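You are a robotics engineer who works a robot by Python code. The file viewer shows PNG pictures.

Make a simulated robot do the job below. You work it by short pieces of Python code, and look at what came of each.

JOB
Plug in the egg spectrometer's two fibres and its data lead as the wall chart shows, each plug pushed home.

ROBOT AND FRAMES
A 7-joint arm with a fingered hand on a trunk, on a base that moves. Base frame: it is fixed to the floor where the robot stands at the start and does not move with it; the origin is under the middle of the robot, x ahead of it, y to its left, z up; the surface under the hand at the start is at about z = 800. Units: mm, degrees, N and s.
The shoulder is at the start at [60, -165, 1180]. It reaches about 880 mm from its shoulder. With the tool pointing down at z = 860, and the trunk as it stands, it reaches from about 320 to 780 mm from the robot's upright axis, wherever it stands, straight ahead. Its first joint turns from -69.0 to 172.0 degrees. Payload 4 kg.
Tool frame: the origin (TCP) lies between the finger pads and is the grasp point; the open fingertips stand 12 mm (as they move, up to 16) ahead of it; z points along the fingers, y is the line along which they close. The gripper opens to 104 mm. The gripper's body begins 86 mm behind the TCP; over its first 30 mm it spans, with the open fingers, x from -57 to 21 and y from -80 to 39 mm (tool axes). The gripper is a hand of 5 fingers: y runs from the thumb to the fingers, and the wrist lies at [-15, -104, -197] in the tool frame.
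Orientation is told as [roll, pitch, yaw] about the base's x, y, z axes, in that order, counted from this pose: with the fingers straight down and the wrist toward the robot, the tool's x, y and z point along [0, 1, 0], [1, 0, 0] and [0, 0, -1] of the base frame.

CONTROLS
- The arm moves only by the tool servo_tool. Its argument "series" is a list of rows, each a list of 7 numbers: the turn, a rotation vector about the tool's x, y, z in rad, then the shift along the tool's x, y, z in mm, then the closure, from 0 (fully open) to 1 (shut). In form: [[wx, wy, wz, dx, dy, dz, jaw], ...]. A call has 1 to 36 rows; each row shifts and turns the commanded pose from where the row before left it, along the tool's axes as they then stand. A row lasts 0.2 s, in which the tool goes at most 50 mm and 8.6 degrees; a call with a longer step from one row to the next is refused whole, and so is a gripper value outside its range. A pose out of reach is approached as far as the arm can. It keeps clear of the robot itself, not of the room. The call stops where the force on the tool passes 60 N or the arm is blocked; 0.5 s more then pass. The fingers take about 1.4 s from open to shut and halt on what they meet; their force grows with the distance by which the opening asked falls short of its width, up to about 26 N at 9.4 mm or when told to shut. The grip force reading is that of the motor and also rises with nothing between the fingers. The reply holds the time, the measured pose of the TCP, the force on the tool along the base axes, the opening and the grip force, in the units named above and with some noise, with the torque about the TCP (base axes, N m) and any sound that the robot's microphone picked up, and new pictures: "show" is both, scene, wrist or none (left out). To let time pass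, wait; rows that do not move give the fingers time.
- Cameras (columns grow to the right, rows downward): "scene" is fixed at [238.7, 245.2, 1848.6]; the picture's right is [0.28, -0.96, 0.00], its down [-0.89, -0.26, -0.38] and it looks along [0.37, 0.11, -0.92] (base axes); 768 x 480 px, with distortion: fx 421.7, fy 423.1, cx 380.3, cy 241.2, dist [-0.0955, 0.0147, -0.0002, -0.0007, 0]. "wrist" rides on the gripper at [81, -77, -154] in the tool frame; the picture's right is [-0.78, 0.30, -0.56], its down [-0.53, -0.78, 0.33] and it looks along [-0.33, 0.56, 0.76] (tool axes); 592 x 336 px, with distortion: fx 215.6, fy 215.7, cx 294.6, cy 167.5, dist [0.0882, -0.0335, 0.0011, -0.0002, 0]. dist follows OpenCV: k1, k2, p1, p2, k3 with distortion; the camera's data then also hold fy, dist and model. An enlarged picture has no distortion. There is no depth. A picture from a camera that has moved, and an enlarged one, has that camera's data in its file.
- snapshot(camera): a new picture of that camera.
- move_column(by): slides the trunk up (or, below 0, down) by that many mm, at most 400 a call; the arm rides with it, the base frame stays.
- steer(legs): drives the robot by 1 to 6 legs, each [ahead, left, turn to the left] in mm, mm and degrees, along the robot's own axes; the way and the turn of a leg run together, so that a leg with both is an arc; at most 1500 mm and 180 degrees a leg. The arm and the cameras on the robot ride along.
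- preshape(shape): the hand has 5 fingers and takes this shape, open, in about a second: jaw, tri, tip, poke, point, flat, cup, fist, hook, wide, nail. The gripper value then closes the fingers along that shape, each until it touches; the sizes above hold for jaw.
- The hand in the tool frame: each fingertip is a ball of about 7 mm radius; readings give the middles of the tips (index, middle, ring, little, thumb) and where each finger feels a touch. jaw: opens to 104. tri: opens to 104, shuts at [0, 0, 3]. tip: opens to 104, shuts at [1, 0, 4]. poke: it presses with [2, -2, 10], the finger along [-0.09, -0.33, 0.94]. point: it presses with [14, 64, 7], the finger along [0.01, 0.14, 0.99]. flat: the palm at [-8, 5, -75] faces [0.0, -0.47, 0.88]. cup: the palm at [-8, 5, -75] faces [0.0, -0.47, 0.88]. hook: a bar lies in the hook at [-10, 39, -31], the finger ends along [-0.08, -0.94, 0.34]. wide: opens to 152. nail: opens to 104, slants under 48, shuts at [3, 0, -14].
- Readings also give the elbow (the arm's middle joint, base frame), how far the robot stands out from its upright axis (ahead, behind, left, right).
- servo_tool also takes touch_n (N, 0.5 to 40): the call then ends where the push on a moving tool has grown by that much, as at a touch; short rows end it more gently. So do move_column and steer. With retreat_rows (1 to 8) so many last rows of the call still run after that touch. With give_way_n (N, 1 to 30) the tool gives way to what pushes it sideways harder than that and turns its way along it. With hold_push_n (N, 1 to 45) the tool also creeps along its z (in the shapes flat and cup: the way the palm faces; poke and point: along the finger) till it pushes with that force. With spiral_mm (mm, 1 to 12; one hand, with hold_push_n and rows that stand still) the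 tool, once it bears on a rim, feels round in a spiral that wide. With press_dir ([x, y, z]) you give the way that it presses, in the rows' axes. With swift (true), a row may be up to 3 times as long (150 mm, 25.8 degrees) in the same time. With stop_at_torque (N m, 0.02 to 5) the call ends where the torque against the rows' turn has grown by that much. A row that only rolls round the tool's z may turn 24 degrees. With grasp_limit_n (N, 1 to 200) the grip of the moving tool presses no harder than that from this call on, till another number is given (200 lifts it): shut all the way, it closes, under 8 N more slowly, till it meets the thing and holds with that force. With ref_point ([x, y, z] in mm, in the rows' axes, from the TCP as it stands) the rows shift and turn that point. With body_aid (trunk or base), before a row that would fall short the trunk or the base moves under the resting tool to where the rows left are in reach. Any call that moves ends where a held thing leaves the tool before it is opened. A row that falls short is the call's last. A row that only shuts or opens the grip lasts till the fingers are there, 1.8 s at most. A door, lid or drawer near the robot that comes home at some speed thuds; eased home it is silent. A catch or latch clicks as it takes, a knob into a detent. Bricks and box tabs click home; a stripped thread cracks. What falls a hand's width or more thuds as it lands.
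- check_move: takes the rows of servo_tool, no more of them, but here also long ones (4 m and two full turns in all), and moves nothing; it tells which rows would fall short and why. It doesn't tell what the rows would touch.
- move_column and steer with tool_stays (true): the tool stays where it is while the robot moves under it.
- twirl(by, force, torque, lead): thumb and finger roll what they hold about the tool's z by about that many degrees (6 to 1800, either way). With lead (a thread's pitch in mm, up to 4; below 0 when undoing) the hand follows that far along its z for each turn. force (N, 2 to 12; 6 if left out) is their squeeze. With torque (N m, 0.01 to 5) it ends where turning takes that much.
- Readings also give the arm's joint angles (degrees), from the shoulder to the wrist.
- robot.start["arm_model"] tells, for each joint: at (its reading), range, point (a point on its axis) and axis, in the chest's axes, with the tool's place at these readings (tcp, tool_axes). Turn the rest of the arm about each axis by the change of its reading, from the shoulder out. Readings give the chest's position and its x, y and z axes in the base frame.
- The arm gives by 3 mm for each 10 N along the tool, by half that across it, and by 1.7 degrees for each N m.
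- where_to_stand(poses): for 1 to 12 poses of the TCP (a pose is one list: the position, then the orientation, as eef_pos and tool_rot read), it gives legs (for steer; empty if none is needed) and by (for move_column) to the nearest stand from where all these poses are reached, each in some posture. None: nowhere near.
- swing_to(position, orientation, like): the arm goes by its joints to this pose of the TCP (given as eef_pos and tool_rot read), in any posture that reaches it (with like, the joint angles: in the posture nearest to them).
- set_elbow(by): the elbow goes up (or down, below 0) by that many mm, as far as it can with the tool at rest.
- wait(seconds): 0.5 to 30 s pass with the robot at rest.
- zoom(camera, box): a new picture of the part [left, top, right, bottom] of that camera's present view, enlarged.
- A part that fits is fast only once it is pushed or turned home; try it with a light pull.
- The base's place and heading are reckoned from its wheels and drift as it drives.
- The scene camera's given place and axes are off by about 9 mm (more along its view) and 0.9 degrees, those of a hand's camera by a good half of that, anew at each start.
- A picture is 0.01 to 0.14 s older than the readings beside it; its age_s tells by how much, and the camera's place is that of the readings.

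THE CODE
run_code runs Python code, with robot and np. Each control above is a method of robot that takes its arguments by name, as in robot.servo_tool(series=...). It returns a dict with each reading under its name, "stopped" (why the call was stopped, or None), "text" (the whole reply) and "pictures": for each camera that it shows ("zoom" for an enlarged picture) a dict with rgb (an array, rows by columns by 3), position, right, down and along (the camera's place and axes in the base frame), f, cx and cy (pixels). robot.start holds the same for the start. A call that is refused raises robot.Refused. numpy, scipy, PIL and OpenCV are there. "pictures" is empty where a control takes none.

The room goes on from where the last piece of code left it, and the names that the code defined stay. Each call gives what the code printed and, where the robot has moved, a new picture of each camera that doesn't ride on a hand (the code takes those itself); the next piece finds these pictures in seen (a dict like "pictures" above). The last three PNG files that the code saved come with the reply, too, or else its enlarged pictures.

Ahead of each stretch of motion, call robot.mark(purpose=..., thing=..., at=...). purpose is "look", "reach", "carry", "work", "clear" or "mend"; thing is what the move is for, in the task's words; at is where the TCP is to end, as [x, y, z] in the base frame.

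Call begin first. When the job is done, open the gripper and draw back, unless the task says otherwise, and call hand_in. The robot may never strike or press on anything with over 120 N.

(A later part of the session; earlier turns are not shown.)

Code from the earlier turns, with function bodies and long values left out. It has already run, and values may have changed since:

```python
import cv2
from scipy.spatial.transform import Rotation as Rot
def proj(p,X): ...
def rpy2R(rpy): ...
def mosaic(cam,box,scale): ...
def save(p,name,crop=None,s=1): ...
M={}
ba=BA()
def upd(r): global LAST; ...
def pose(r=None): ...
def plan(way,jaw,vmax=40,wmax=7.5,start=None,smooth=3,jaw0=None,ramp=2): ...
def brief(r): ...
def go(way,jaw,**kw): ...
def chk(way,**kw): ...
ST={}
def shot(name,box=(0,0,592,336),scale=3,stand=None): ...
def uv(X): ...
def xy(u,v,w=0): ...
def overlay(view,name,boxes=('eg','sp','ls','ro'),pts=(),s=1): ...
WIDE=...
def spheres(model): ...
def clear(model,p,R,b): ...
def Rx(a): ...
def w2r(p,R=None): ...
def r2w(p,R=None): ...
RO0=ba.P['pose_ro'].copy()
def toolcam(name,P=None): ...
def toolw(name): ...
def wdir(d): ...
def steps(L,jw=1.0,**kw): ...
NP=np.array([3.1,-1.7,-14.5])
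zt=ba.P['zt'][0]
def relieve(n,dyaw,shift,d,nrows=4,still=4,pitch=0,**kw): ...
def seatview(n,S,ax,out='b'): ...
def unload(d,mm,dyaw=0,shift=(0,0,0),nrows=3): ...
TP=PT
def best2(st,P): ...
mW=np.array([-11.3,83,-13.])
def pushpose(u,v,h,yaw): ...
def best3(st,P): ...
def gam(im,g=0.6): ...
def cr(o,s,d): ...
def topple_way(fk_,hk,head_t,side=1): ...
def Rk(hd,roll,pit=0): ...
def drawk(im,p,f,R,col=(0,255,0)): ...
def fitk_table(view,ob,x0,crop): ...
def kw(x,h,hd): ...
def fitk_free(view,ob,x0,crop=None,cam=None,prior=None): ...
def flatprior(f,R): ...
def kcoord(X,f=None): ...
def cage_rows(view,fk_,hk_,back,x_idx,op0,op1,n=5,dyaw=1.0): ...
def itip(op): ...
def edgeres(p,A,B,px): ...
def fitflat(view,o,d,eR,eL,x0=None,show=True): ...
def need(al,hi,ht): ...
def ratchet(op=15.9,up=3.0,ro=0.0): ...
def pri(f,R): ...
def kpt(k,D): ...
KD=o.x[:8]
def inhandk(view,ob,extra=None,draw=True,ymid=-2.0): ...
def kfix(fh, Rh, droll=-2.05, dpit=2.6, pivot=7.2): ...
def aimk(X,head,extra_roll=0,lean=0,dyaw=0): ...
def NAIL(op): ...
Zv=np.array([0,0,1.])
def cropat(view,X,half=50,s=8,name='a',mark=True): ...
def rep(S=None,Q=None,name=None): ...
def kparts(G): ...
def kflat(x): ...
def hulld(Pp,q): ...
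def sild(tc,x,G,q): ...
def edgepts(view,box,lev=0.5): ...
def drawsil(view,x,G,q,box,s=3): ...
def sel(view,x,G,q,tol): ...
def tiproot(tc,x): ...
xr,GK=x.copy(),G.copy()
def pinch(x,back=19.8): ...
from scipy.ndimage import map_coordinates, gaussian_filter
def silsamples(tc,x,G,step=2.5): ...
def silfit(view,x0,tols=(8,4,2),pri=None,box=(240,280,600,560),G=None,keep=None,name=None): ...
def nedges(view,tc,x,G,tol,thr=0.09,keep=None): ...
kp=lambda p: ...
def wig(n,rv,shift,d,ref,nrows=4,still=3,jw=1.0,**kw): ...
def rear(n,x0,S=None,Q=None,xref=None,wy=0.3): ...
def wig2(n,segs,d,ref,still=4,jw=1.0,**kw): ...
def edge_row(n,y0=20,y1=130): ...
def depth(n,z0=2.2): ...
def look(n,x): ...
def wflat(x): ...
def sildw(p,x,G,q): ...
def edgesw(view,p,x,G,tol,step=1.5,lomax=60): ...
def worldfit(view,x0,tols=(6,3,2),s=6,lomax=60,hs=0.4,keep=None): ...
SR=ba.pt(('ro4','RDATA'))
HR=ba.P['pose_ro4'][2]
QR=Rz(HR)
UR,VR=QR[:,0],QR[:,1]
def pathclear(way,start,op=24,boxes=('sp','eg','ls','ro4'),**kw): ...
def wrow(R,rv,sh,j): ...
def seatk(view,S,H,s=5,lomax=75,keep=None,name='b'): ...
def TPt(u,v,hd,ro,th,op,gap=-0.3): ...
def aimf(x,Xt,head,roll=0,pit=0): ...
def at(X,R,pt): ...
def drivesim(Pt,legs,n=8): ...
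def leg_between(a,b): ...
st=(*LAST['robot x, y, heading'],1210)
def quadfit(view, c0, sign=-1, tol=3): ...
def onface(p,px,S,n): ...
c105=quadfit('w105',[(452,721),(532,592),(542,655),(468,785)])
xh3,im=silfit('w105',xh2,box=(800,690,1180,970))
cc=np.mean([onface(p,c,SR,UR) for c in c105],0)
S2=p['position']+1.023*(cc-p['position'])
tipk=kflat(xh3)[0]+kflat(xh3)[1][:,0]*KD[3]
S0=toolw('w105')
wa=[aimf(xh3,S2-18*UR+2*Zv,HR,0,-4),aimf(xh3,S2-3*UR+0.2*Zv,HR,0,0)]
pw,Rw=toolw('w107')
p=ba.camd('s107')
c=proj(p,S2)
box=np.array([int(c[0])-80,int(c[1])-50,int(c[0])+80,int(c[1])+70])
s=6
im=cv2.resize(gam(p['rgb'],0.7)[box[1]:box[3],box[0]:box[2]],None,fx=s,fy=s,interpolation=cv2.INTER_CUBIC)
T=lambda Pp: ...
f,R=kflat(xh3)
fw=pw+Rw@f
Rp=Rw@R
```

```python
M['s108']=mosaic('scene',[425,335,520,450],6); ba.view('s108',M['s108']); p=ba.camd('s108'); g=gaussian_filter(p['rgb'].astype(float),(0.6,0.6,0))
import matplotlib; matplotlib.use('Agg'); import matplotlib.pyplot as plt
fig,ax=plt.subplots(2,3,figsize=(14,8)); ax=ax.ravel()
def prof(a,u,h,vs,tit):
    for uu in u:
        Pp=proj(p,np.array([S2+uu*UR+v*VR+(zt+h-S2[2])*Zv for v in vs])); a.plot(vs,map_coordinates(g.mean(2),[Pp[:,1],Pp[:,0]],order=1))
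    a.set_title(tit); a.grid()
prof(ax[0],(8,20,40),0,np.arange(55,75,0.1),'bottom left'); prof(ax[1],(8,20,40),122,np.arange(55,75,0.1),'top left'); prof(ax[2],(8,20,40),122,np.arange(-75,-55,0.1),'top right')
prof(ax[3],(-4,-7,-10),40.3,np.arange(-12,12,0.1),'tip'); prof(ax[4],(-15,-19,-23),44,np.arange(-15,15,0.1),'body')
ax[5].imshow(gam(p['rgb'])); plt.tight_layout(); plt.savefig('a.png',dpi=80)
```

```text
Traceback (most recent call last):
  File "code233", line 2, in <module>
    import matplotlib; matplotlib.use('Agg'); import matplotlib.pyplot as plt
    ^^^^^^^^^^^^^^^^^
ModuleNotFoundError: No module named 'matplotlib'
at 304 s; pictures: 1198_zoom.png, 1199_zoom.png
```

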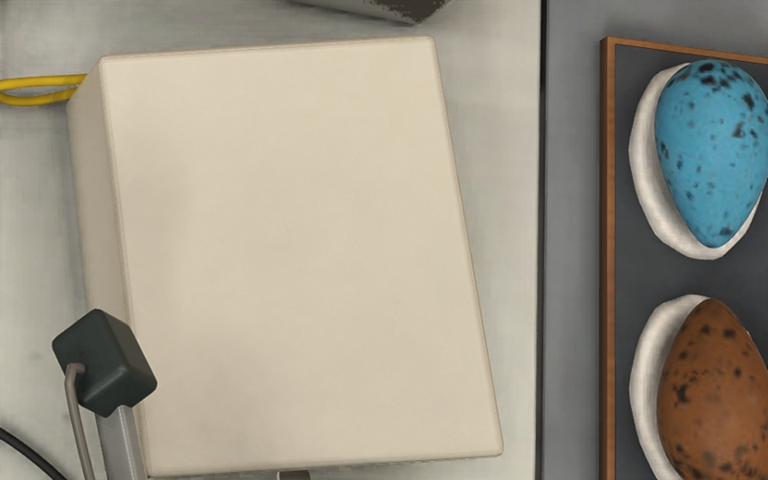

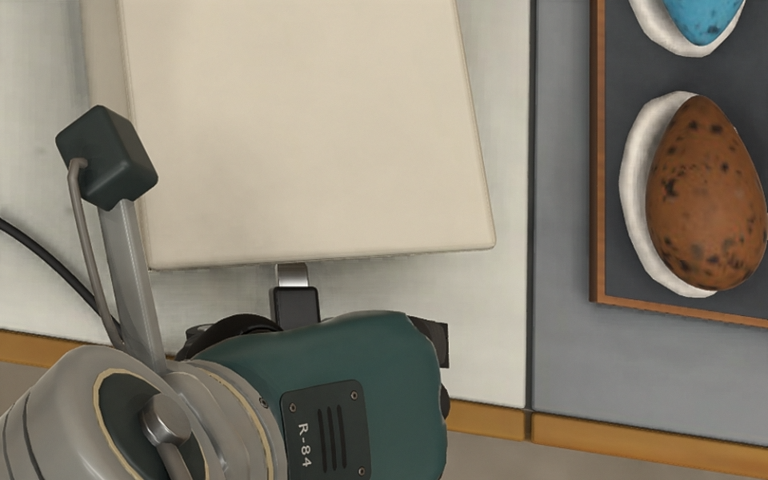

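```python
def strip(p,O,A,Bv,ar,br,res=0.05,gain=True):
    a=np.arange(ar[0],ar[1],res); b=np.arange(br[0],br[1],res); X=O+a[None,:,None]*A+b[:,None,None]*Bv; Pp=proj(p,X.reshape(-1,3)).reshape(len(b),len(a),2).astype(np.float32)
    return cv2.remap(p['rgb'],Pp[...,0],Pp[...,1],cv2.INTER_CUBIC)
def vstrip(h,v0,u0,u1,tit):
    O=S2+(zt+h-S2[2])*Zv; im=np.concatenate([strip(p,O,-VR,UR*(u1-u0)/7,(-v0-15,-v0+15),(u0*7/(u1-u0),u1*7/(u1-u0)),res=0.04)])[::-1].copy()
    m=im.astype(float); m=(m-m.min())/(np.ptp(m))*255; im=m.astype(np.uint8).copy()
    for k in range(-15,15):
        x=int((k+15)/0.04); cv2.line(im,(x,0),(x,14 if (v0-k)%5==0 else 6),(255,0,0),1)
        if (v0-k)%5==0: cv2.putText(im,str(v0-k),(x-10,30),0,0.5,(255,0,0),1)
    cv2.putText(im,tit,(5,165),0,0.6,(255,0,0),1); return im[:172]
save(np.vstack([vstrip(0,65,70,130,'bottom left'),vstrip(122,65,70,130,'top left'),vstrip(122,-65,70,130,'top right far'),vstrip(122,-65,0,30,'top right near'),vstrip(40.3,0,-14,0,'tip')]),'a')
```

```text
at 304 s; pictures: a.png
```

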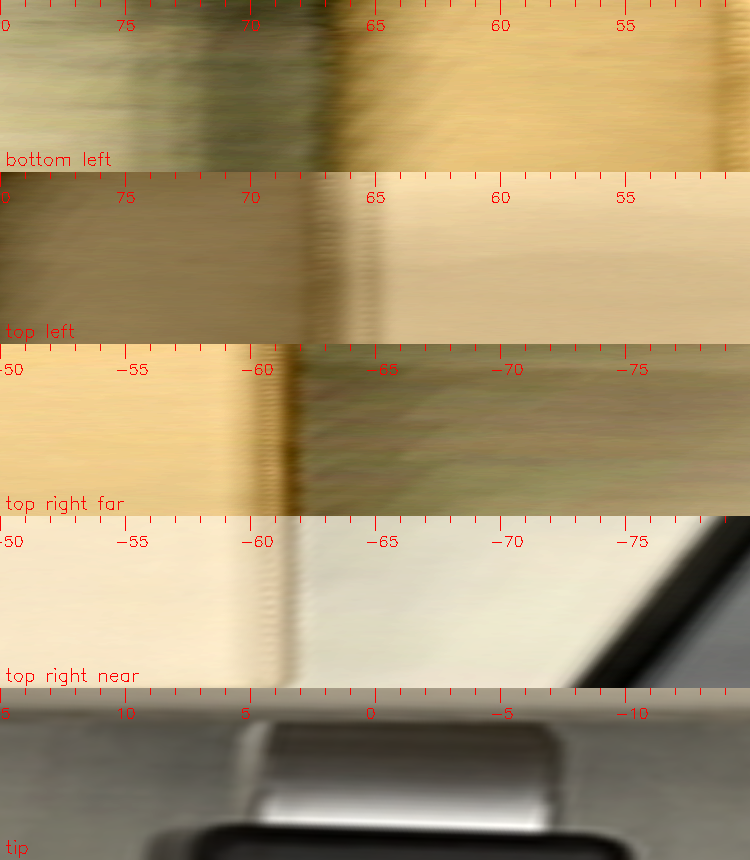

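```python
p,R=pose()
rows=[wrow(R,0*Zv,-3.0*UR,1.0),wrow(R,0.5*Zv,-0.5*UR+1.5*VR,1.0),wrow(R,0.5*Zv,1.5*VR,1.0),wrow(R,0*Zv,0*UR,1.0)]
r=upd(robot.servo_tool(series=rows,ref_point=[3,-1.7,-12.])); brief(r)
def topview(n,name='a'):
    M[n]=mosaic('scene',[430,385,520,450],6); ba.view(n,M[n]); p=ba.camd(n); O=S2+(zt+40.3-S2[2])*Zv
    im=strip(p,O,-VR,UR,(-20,20),(-26,4),res=0.05)[::-1].copy(); im=gam(im,0.8)
    for k in range(-20,20):
        x=int((k+20)/0.05); cv2.line(im,(x,0),(x,14 if k%5==0 else 6),(255,0,0),1)
        if k%5==0: cv2.putText(im,str(-k),(x-10,30),0,0.5,(255,0,0),1)
    for k in range(-26,4):
        y=int((4-k)/0.05); cv2.line(im,(0,y),(14 if k%5==0 else 6,y),(255,0,0),1)
        if k%5==0: cv2.putText(im,str(k),(18,y+5),0,0.5,(255,0,0),1)
    for v in (2.1+5.7,2.1-5.7): x=int((20-v)/0.05); cv2.line(im,(x,40),(x,130),(0,255,0),1)
    save(im,name)
topview('s109')
```

```text
stop: None | pos [260.1, 67.3, 825.9] rot [6.9, -1.6, -69.9] F [-0.6, 0.2, -0.2] T [0.01, 0.02, 0.0] open 12.3 grip 5.3 q [56.2, 106.7, -103.2, 112.6, 26.0, -50.6, 128.1] chest [-101.1, 596.5, 1210.2]
   > touch: [[3.5, 8.2, -12.4], -, -, -, [2.6, -9.8, -14.0]]
   > joints allow a turn about the tool's z of: [100.0, -360.0]
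at 305 s; pictures: scene, a.png
```

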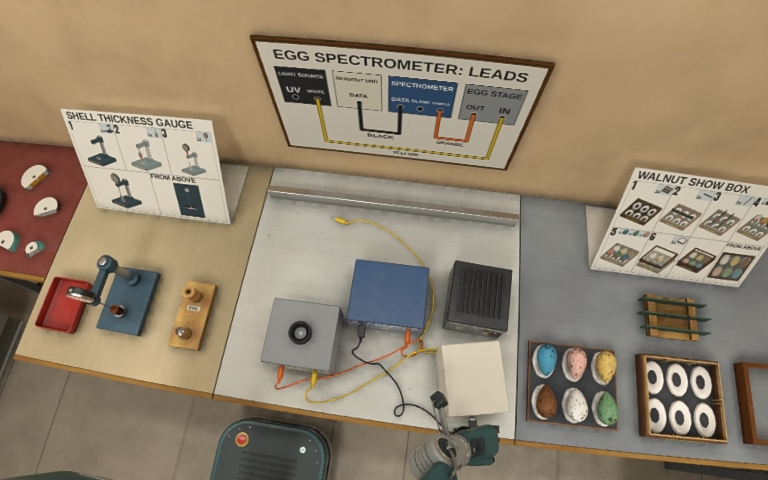

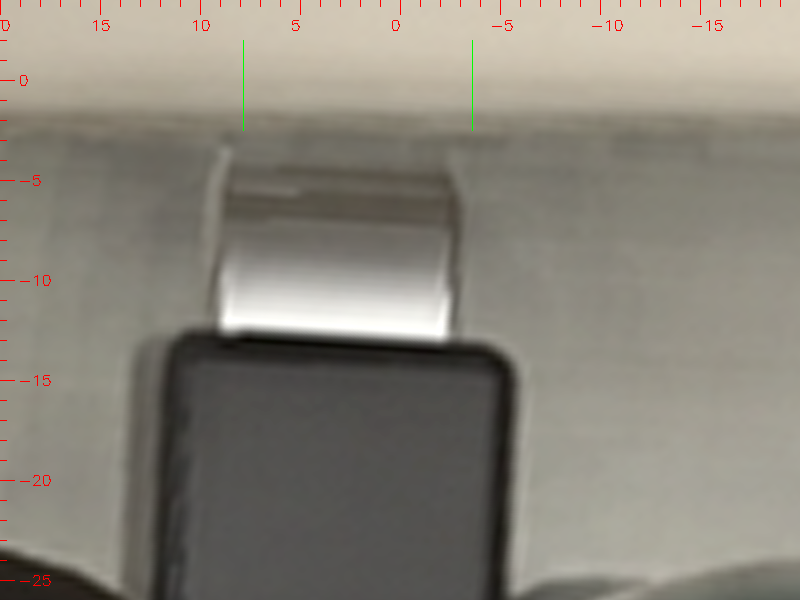

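```python
p,R=pose()
rows=[wrow(R,0.5*Zv,1.0*UR-0.6*VR,1.0),wrow(R,0.3*Zv,1.2*UR-0.2*VR,1.0)]+[wrow(R,0*Zv,1.5*UR,1.0)]*9
r=upd(robot.servo_tool(series=rows,ref_point=[float(v) for v in tipk],touch_n=5,grasp_limit_n=12)); brief(r); rep(S2,QR); topview('s110')
```

```text
stop: stopped in row 7: the force on the tool changed by as much as was asked; the commanded pose now lies on the row's line, as far along as the tool got | pos [263.4, 65.7, 826.5] rot [6.9, -1.4, -69.3] F [-1.8, -1.0, -0.5] T [0.0, 0.0, 0.02] open 12.4 grip 11.6 q [56.1, 106.5, -102.7, 112.1, 26.5, -50.0, 127.1] chest [-101.6, 596.2, 1210.2]
   > touch: [[1.8, 7.6, -10.9], -, -, -, [1.1, -10.1, -12.3]]
   > joints allow a turn about the tool's z of: [100.0, -360.0]
   > stopped in row 7: the force on the tool changed by as much as was asked; the commanded pose now lies on the row's line, as far along as the tool got
tip [2.22 3.47 0.85] F [-2.04 -0.31 -0.5 ] T [ 0.  0. 20.] tips [4.8, 12.9, -14.8] [1.7, -15.5, -15.1]
at 307 s; pictures: scene, a.png
```

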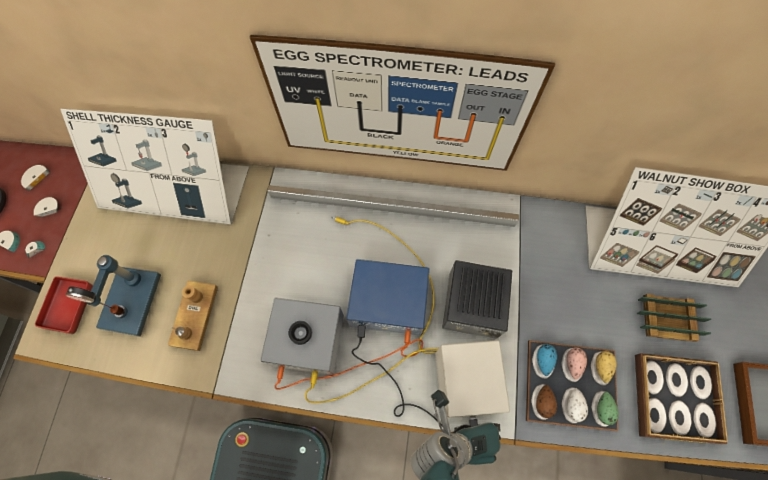

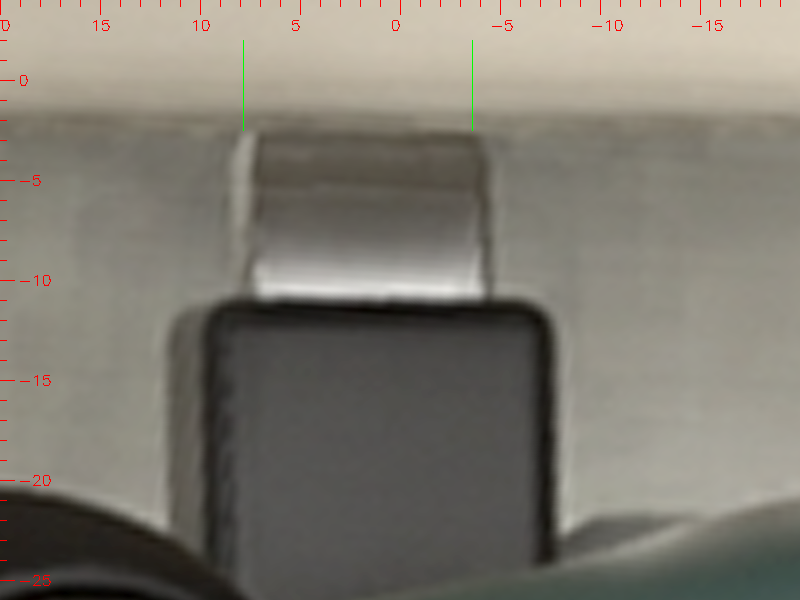

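```python
print(ST['w105']['fingertips'][0],ST['w105']['fingertips'][4])
shot('w110',(180,130,400,310),6); ba.view('w110',M['w110'],stand=5); p=ba.camd('w110'); save(gam(p['rgb']),'a',s=0.8)
pw,Rw=toolw('w110'); print(QR.T@(pw+Rw@tipk-S2), QR.T@(p['position']-S2))
tc=toolcam('w110'); f,R=kflat(xh3); c=proj(tc,f-(KD[0]+GK[4]+GK[3])*R[:,0]); print(c)
box=np.array([int(c[0])-50,int(c[1])-50,int(c[0])+50,int(c[1])+50]); im=drawsil('w110',xh3,GK,[],box,7); save(im,'b')
def lstrip(view):
    p=ba.camd(view); O=S2+(zt-S2[2])*Zv; im=strip(p,O,-VR,UR,(-80,-50),(0,22),res=0.05)[::-1].copy(); im=gam(im,0.8)
    for k in range(-80,-50):
        x=int((k+80)/0.05); cv2.line(im,(x,0),(x,14 if k%5==0 else 6),(255,0,0),1)
        if k%5==0: cv2.putText(im,str(-k),(x-10,30),0,0.5,(255,0,0),1)
    return im
save(np.hstack([lstrip('w105'),lstrip('w110')]),'c')
```

```text
[4.4, 12.9, -13.4] [2.5, -14.6, -15.2]
[-0.07  1.4   2.63] [ 31.17  81.39 150.65]
[843.53 499.5 ]
at 307 s; pictures: a.png, b.png, c.png
```

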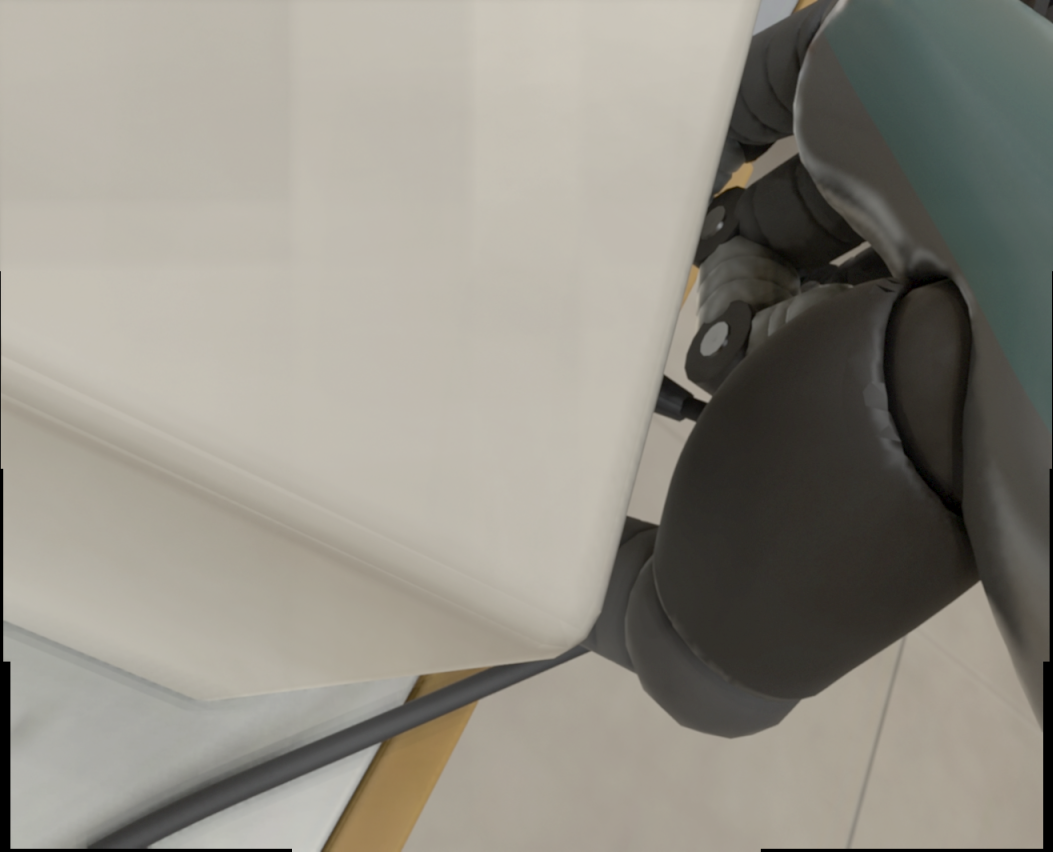

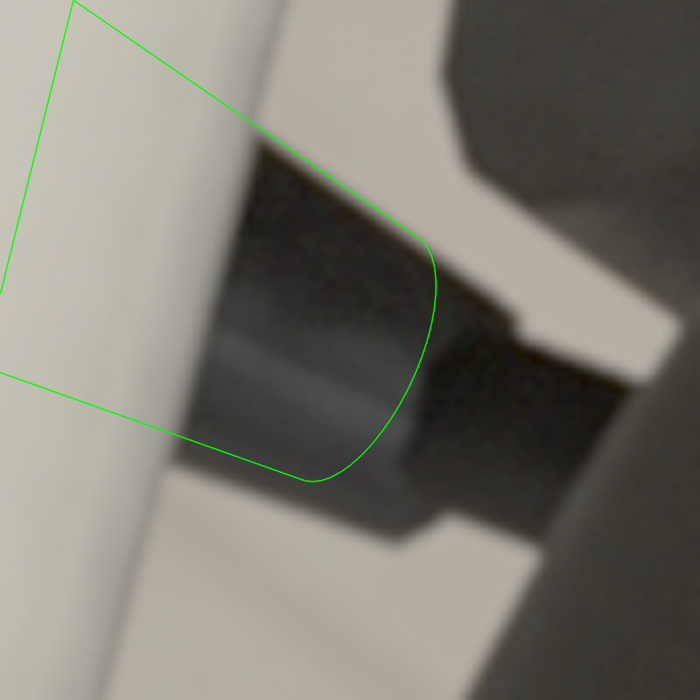

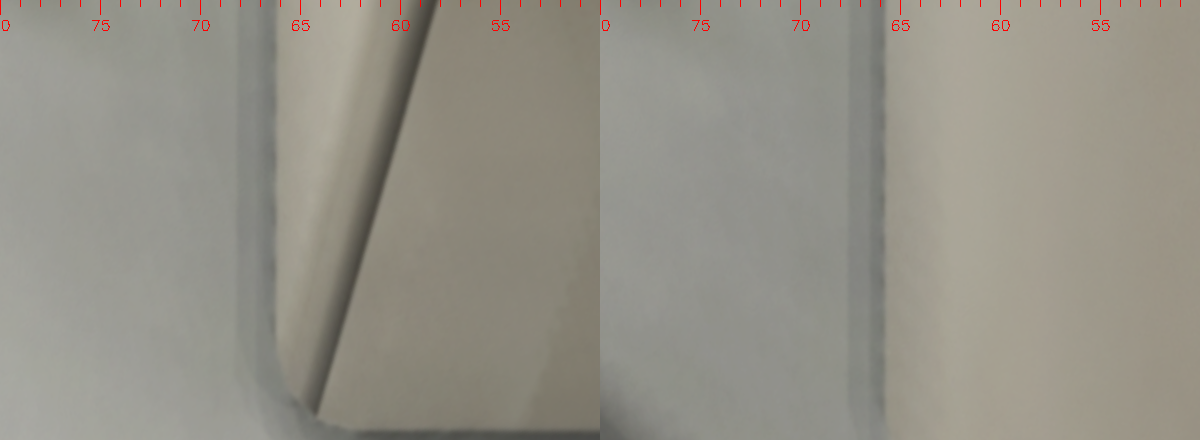

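```python
p,R=pose()
rows=[wrow(R,0*Zv,-2.8*UR,1.0),wrow(R,0*Zv,-0.4*UR+1.4*Zv+0.3*VR,1.0),wrow(R,0*Zv,1.4*Zv+0.3*VR,1.0)]
r=upd(robot.servo_tool(series=rows))
r=steps([1.5*UR]*11,touch_n=5); rep(S2,QR); topview('s111')
```

```text
stop: stopped in row 8: the force on the tool changed by as much as was asked; the commanded pose now lies on the row's line, as far along as the tool got | pos [266.4, 67.8, 828.9] rot [6.8, -1.5, -69.3] F [-2.4, -0.3, 0.6] T [0.03, -0.03, 0.02] open 12.3 grip 11.8 q [56.0, 106.5, -102.0, 112.3, 27.0, -50.5, 126.7] chest [-101.7, 596.5, 1210.3]
   > touch: [[1.7, 8.5, -11.3], -, -, -, [1.9, -9.4, -11.8]]
   > joints allow a turn about the tool's z of: [100.0, -360.0]
   > stopped in row 8: the force on the tool changed by as much as was asked; the commanded pose now lies on the row's line, as far along as the tool got
tip [5.79 4.42 3.19] F [-2.35  0.55  0.6 ] T [ 17.71 -38.55  20.  ] tips [2.5, 13.0, -13.9] [2.0, -14.4, -15.6]
at 310 s; pictures: scene, a.png
```

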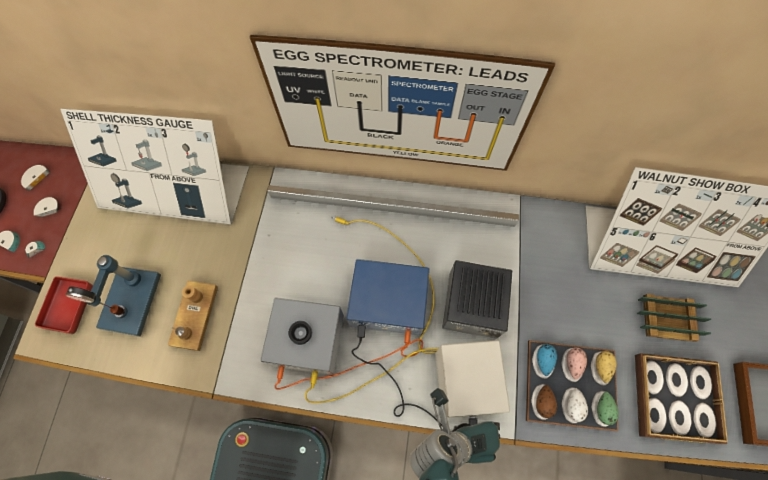

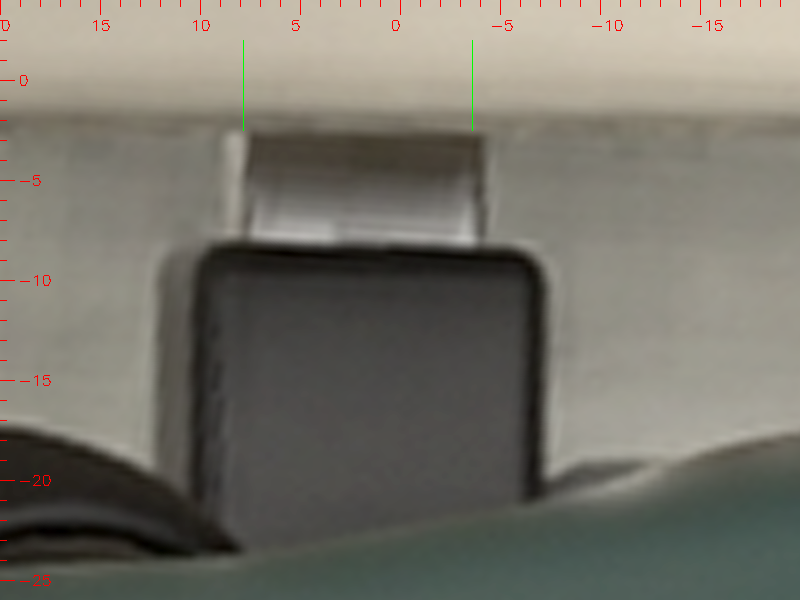

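```python
ref=pinch(xh3)+[-1,0,0]
r=wig2(9,[(-1.5*UR-1.0*Zv,0*UR,2),(2.5*UR-1.5*Zv,0*UR,3),(-1.2*UR-0.5*Zv,0*UR,2)],UR,ref,still=2); rep(S2,QR); topview('s112')
```

```text
stop: None | pos [269.0, 67.5, 827.5] rot [6.9, -1.9, -72.3] F [-8.0, -1.8, -0.3] T [0.04, -0.07, -0.02] open 11.9 grip 12.1 q [56.3, 105.1, -101.4, 112.1, 28.3, -53.8, 128.3] chest [-102.0, 596.1, 1210.3]
   > mean force: [-7.89, -1.69, -0.1]
   > touch: [[0.4, 8.3, -10.3], -, -, -, [0.2, -9.1, -12.0]]
   > joints allow a turn about the tool's z of: [90.0, -360.0]
tip [8.22 1.69 1.82] F [-7.99  1.16 -0.1 ] T [ 13.2  -79.54 -20.  ] tips [3.5, 12.5, -13.2] [1.1, -15.3, -14.2]
at 312 s; pictures: scene, a.png
```

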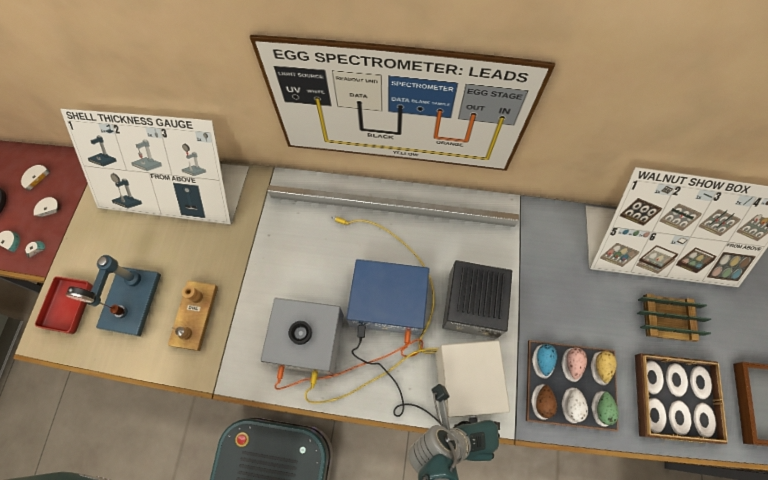

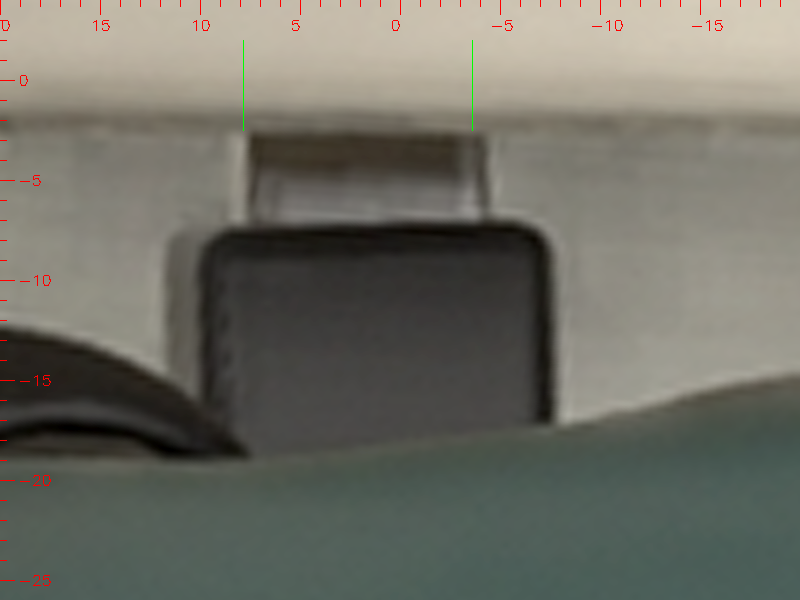

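```python
r=wig2(15,[(-1.5*Zv,0.7*VR,3)],UR,ref,still=7,grasp_limit_n=20); rep(S2,QR); topview('s113')
```

```text
stop: None | pos [276.7, 71.7, 828.6] rot [6.6, -2.0, -73.6] F [-12.2, -2.8, 2.1] T [0.04, -0.16, 0.08] open 10.9 grip 20.1 q [56.6, 103.5, -100.4, 111.6, 29.8, -56.3, 128.4] chest [-103.1, 596.7, 1209.5]
   > mean force: [-10.39, -2.77, 1.0]
   > touch: [[-0.4, 8.0, -9.1], -, -, -, [-1.2, -10.4, -9.4]]
   > joints allow a turn about the tool's z of: [90.0, -360.0]
   > heard: snap
tip [17.    2.25  2.75] F [-10.71   1.01   1.  ] T [ -18.06 -163.93   80.  ] tips [3.5, 12.5, -13.2] [1.0, -15.1, -15.4]
at 315 s; pictures: scene, a.png
```

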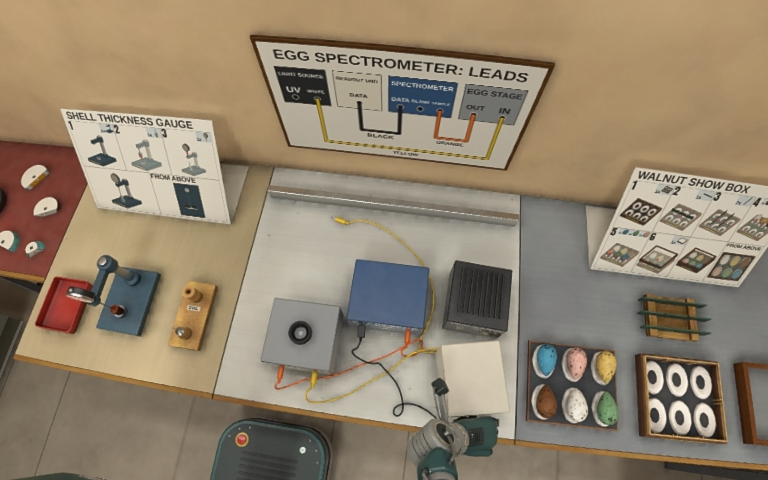

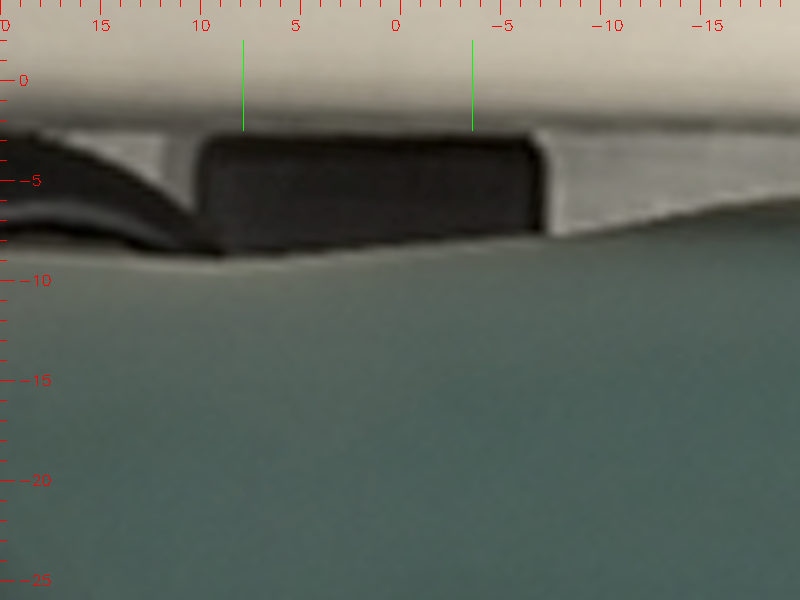

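```python
p,R=pose()
rows=[wrow(R,0.6*Zv,-2.7*UR,1.0)]*4+[wrow(R,0*Zv,0*UR,1.0)]*3
r=upd(robot.servo_tool(series=rows,ref_point=[1,-1.5,-12.],grasp_limit_n=14)); brief(r); rep(S2,QR); topview('s114')
```

```text
stop: None | pos [274.5, 73.1, 828.3] rot [6.9, -1.9, -71.0] F [-0.3, 0.3, 1.8] T [-0.01, -0.04, 0.05] open 11.4 grip 13.6 q [55.9, 104.8, -100.9, 112.1, 28.0, -53.3, 127.7] chest [-99.4, 597.8, 1210.6]
   > mean force: [-0.77, -0.56, 0.54]
   > touch: [[0.8, 7.3, -11.3], -, -, -, [4.7, -10.0, -11.1]]
   > joints allow a turn about the tool's z of: [100.0, -360.0]
tip [15.28  5.74  2.62] F [-0.92 -0.26  0.54] T [-23.27 -34.04  50.  ] tips [2.2, 11.6, -13.1] [5.4, -15.8, -14.6]
at 316 s; pictures: scene, a.png
```

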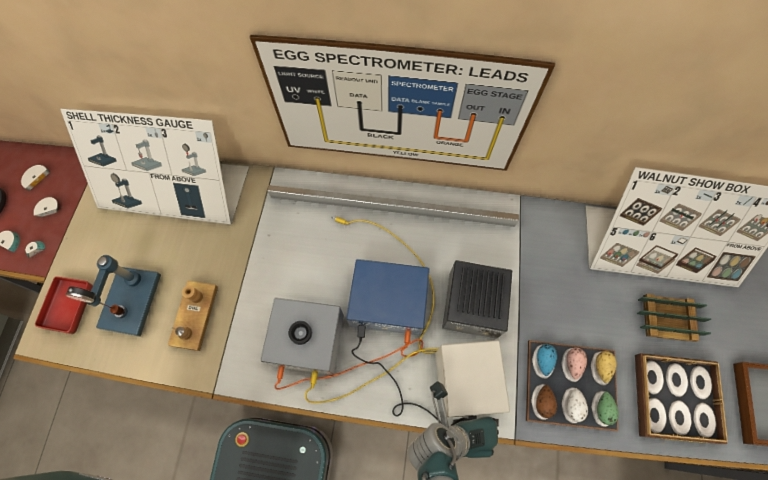

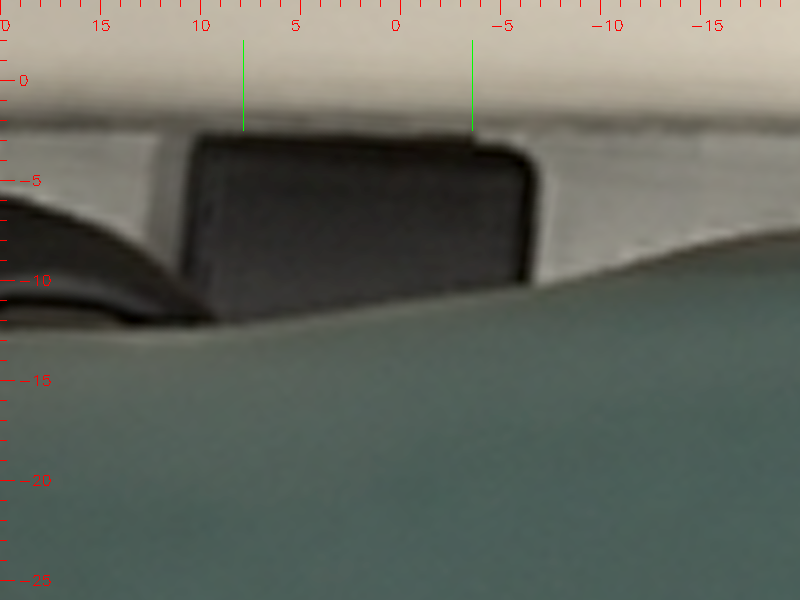

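```python
r=steps([-1.8*UR-1.0*VR,-1.8*UR-1.0*VR,0*UR,0*UR,0*UR]); rep(S2,QR); topview('s115')
```

```text
stop: None | pos [274.7, 70.8, 829.0] rot [6.9, -1.8, -70.9] F [2.2, 3.9, 1.0] T [-0.04, 0.01, 0.04] open 11.3 grip 14.6 q [55.8, 105.0, -101.0, 111.9, 27.9, -52.7, 127.7] chest [-98.8, 598.7, 1209.2]
   > mean force: [1.75, 4.26, 1.59]
   > touch: [[1.1, 7.3, -10.4], -, -, -, [6.1, -10.0, -13.0]]
   > joints allow a turn about the tool's z of: [100.0, -360.0]
tip [14.67  3.55  3.33] F [3.12 3.39 1.59] T [-34.04  23.27  40.  ] tips [2.2, 11.6, -13.1] [5.4, -15.8, -14.6]
at 318 s; pictures: scene, a.png
```

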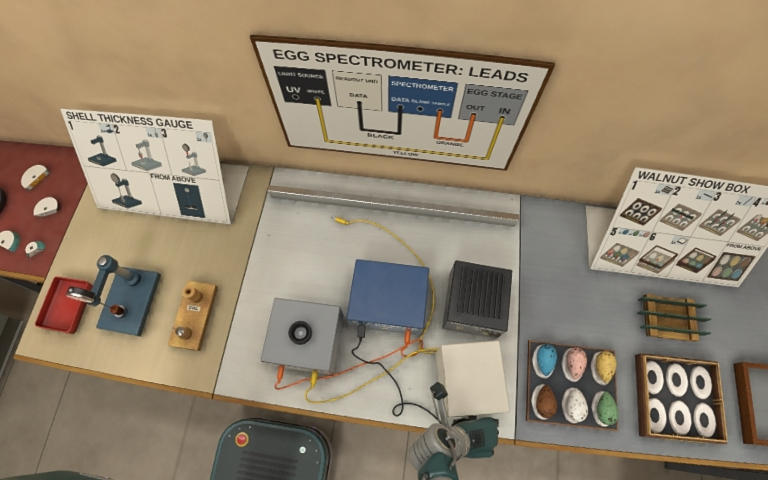

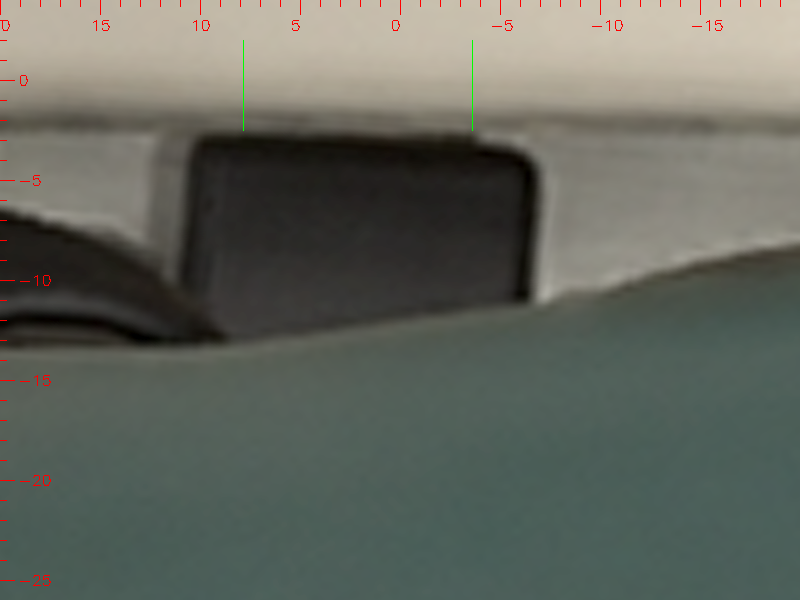

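```python
pw,Rw=r2w(*pose()); Xp=uv(pw+Rw@NP); print(Xp)
Pup=TP(Xp[0]-22,Xp[1]-14,165,11,6,7)
robot.mark(purpose='clear',thing='black data lead at the readout unit',at=[float(v) for v in w2r(*Pup)[0]])
p,R=pose(); jw=1-24/104
rows=[wrow(R,0*Zv,3.0*UR+0.7*VR+0.4*Zv,1.0),wrow(R,0*Zv,0.4*UR+0.5*VR+0.4*Zv,jw),wrow(R,0*Zv,0*UR,jw),wrow(R,0*Zv,0*UR,jw)]
r=upd(robot.servo_tool(series=rows)); brief(r); print(r['fingertips'])
if r['opening']>19 and np.linalg.norm(r['ft_force'])<3:
    pw,Rw=r2w(*pose())
    r=go([w2r(pw+25*Zv-5*UR,Rw),w2r(*TP(Xp[0]-20,Xp[1]-5,100,11,2,7)),w2r(*Pup)],jw,vmax=22)
topview('s116')
M['s117']=mosaic('scene',[250,250,560,480],3); ba.view('s117',M['s117']); save(gam(M['s117']['rgb'],0.8),'b')
```

```text
[-184.61 -309.15   42.24]
stop: None | pos [275.4, 70.1, 830.1] rot [6.8, -1.9, -71.1] F [0.5, -0.2, 0.1] T [0.02, 0.02, -0.01] open 23.9 grip 0.1 q [55.9, 105.0, -100.7, 112.0, 28.3, -53.3, 127.4] chest [-99.8, 597.8, 1211.6]
   > mean force: [0.1, 0.19, -0.14]
   > joints allow a turn about the tool's z of: [100.0, -360.0]
[[3.7, 20.0, -13.0], [-8.0, -4.0, -46.9], [-25.1, -8.0, -55.9], [-37.0, -8.0, -62.1], [1.6, -20.8, -15.4]]
stop: None | pos [253.7, 55.4, 951.2] rot [7.1, 6.0, -69.6] F [-0.9, 0.0, -0.1] T [0.01, 0.02, 0.03] open 23.8 grip 0.0 q [54.5, 121.7, -82.1, 115.6, 61.0, -51.3, 95.3] chest [-100.3, 597.8, 1211.3]
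   > joints allow a turn about the tool's z of: [110.0, -30.0]
   rows 8 err [-0.98  0.14 -0.4 ] [ 0.03 -0.09 -0.07]
at 322 s; pictures: scene, a.png, b.png
```

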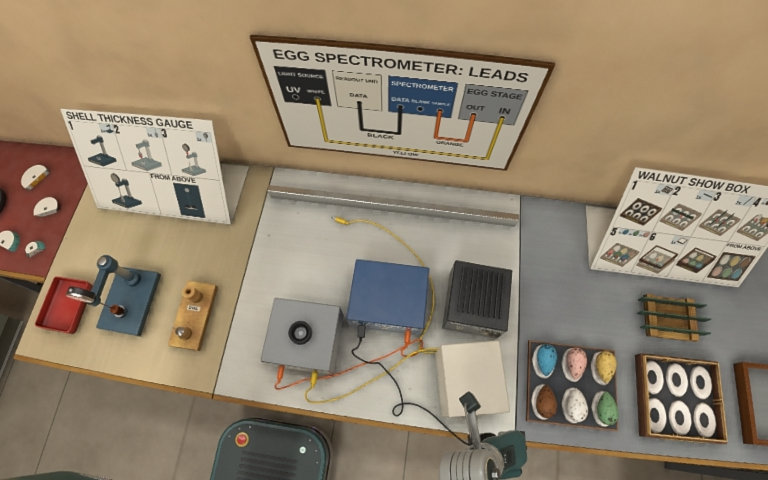

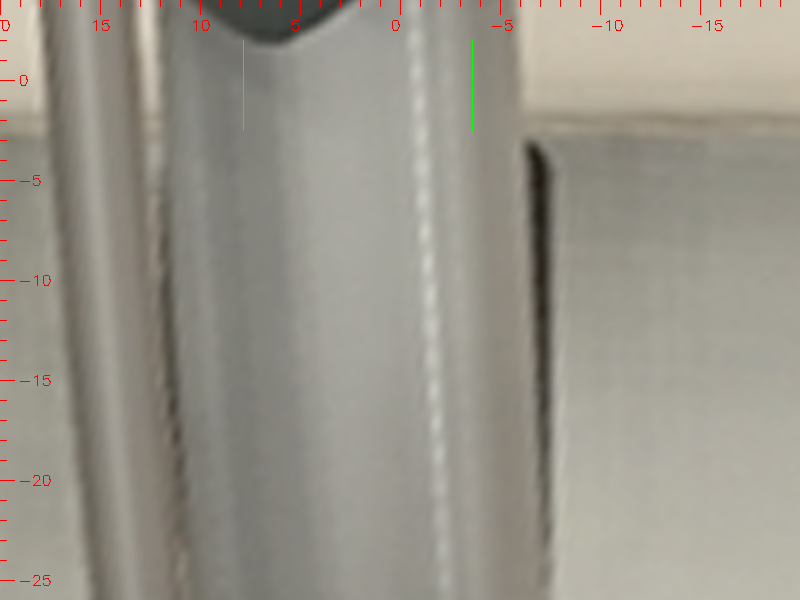

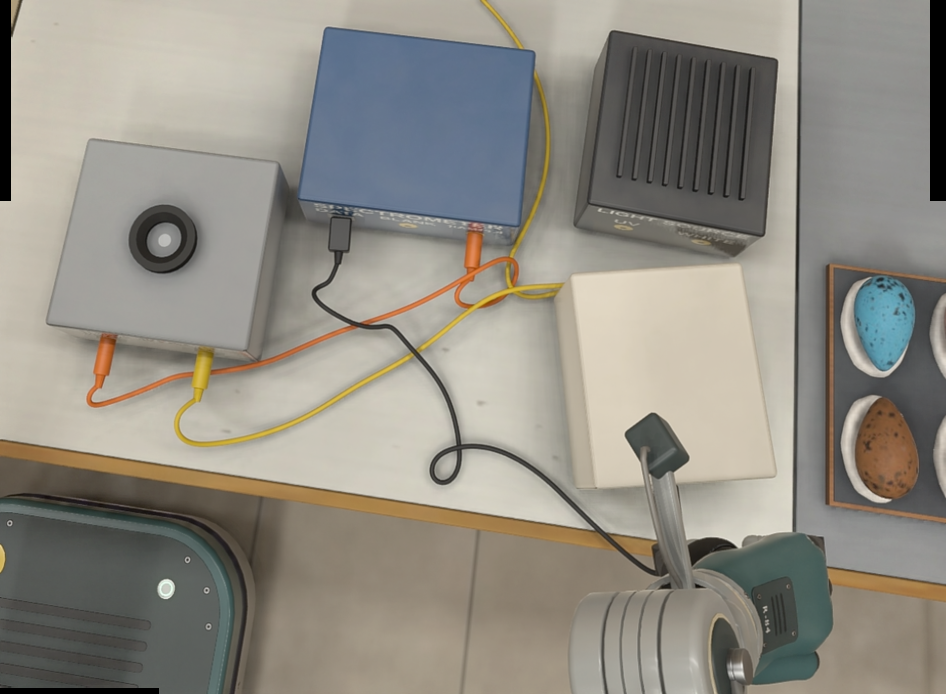

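```python
def pathclear2(way,start,model,boxes):
    rows,pts=plan(way,0,start=start,vmax=8,wmax=2); out={}
    for b in boxes:
        c=[clear(model,q[0],q[1],b) for q in pts]; i=int(np.argmin([a[0] for a in c])); out[b]=(c[i],uv(pts[i][0]).round(0))
    S=spheres(model); worst=1e9
    for q in pts:
        Xs=np.array([uv(a) for a in S[:,:3]@q[1].T+q[0]]); d=np.hypot(np.maximum(Xs[:,1]+439,0),np.maximum(Xs[:,2]-60,0))-S[:,3]; worst=min(worst,d.min())
    out['eggs']=round(worst,1); return out
print(uv(np.r_[ba.P['pose_ro4'][:2],zt]), RO0, uv(np.r_[RO0[:2],zt]))
cur=r2w(*pose())
print(clear(WIDE,*cur,'ro4'))
wp=[pushpose(-120,-385,175,-70),pushpose(-85,-381,120,-70),pushpose(-84,-376,35,-70)]
wp[0]=(wp[0][0],rpy2R([0,0,-70])@Rx(40)); wp[0]=at(xy(-125,-388,165),wp[0][1],mW)
print(pathclear2(wp,cur,WIDE,('ro4','ls','table')))
wq=[pushpose(-108,-270,35,-72),pushpose(-128,-172,35,-78)]
print(pathclear2(wq,wp[-1],WIDE,('sp','ls','eg','table')))
for a in wp+wq: print(uv(a[0]).round(0),best2(st,w2r(*a)))
c=chk([w2r(*a) for a in wp+wq])
```

```text
[ -97.9  -294.19    0.11] [311.72 299.68  24.26] [-109.85  -88.8     0.11]
(49.9, 0)
{'ro4': ((12.0, 1), array([ -83., -320.,   98.])), 'ls': ((68.7, 0), array([ -83., -320.,   98.])), 'table': ((28.0, 1), array([ -83., -320.,   98.])), 'eggs': np.float64(21.3)}
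{'sp': ((96.8, 0), array([-119., -119.,   98.])), 'ls': ((66.4, 0), array([ -86., -304.,   98.])), 'eg': ((131.0, 4), array([-119., -117.,   98.])), 'table': ((28.0, 1), array([ -84., -317.,   98.])), 'eggs': np.float64(23.9)}
[-127. -315.  208.] (np.float64(30.311710269174156), array([ 24.14, 100.44, -34.58,  74.5 , 104.45, -84.69,  57.  ]))
[ -84. -325.  183.] (np.float64(17.587521731179436), array([ 104.84,   72.7 , -129.41,   34.77,  126.01,  -96.58,   36.63]))
[ -83. -320.   98.] (np.float64(25.73866068471328), array([  82.79,   69.8 , -116.97,   29.94,  130.62,  -89.26,   32.68]))
[-105. -214.   98.] (np.float64(35.89588452139796), array([  87.27,   88.59, -108.36,   75.23,  115.04,  -79.1 ,   61.  ]))
[-119. -117.   98.] (np.float64(44.33906789005928), array([ 23.55,  97.02, -50.45,  99.66, 115.74, -64.16,  80.8 ]))
16 rows: every row is in reach
fingertips at the last pose, as now bent (base frame): [[315.0, 253.0, 890.0], [308.0, 235.0, 928.0], [292.0, 226.0, 935.0], [282.0, 219.0, 939.0], [310.0, 272.0, 925.0]]
at 322 s; pictures: scene
```

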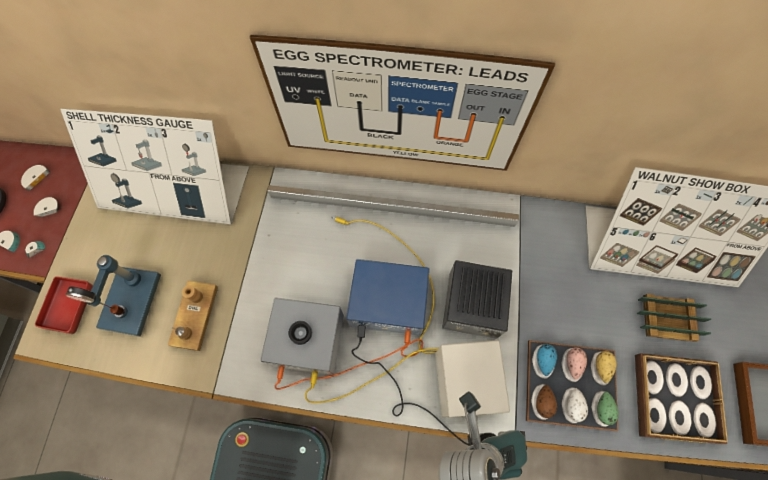

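```python
robot.mark(purpose='reach',thing='readout unit',at=[float(v) for v in w2r(*wp[-1])[0]])
r=upd(robot.preshape(shape='wide')); print(r['fingertips'],r['opening'])
r=go([w2r(*a) for a in wp],0.0,vmax=28,wmax=6,grasp_limit_n=200); print(r['fingertips'])
pw,Rw=r2w(*pose()); print([uv(pw+Rw@np.array(t)).round(0) for t in r['fingertips']])
shot('w118',(0,0,592,336),2)
M['s118']=mosaic('scene',[250,250,560,480],3); ba.view('s118',M['s118']); save(gam(M['s118']['rgb'],0.8),'b')
```

```text
[[6.9, 82.2, -14.3], [-10.8, 77.0, -10.6], [-30.0, 77.7, -13.5], [-46.8, 72.0, -30.7], [-1.3, -81.7, -12.2]] 148.3
stop: None | pos [375.1, 78.1, 900.2] rot [-0.4, 58.3, -70.4] F [0.3, -0.7, -0.6] T [-0.02, -0.01, 0.0] open 152.1 grip 0.1 q [52.0, 71.8, -51.9, 35.5, 95.5, -98.3, 39.5] chest [-97.2, 597.0, 1210.8]
   > joints allow a turn about the tool's z of: [20.0, -50.0]
   rows 14 err [-1.94 -1.3   0.23] [ 0.21  0.3  -0.31]
[[6.2, 83.2, -15.6], [-11.5, 83.6, -12.8], [-26.5, 82.8, -17.6], [-45.9, 76.6, -35.5], [-0.7, -83.9, -15.2]]
[array([ -69., -376.,   36.]), array([ -87., -377.,   34.]), array([-101., -383.,   38.]), array([-118., -398.,   52.]), array([ -91., -290.,  178.])]
at 326 s; pictures: scene, w118.png, b.png
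```

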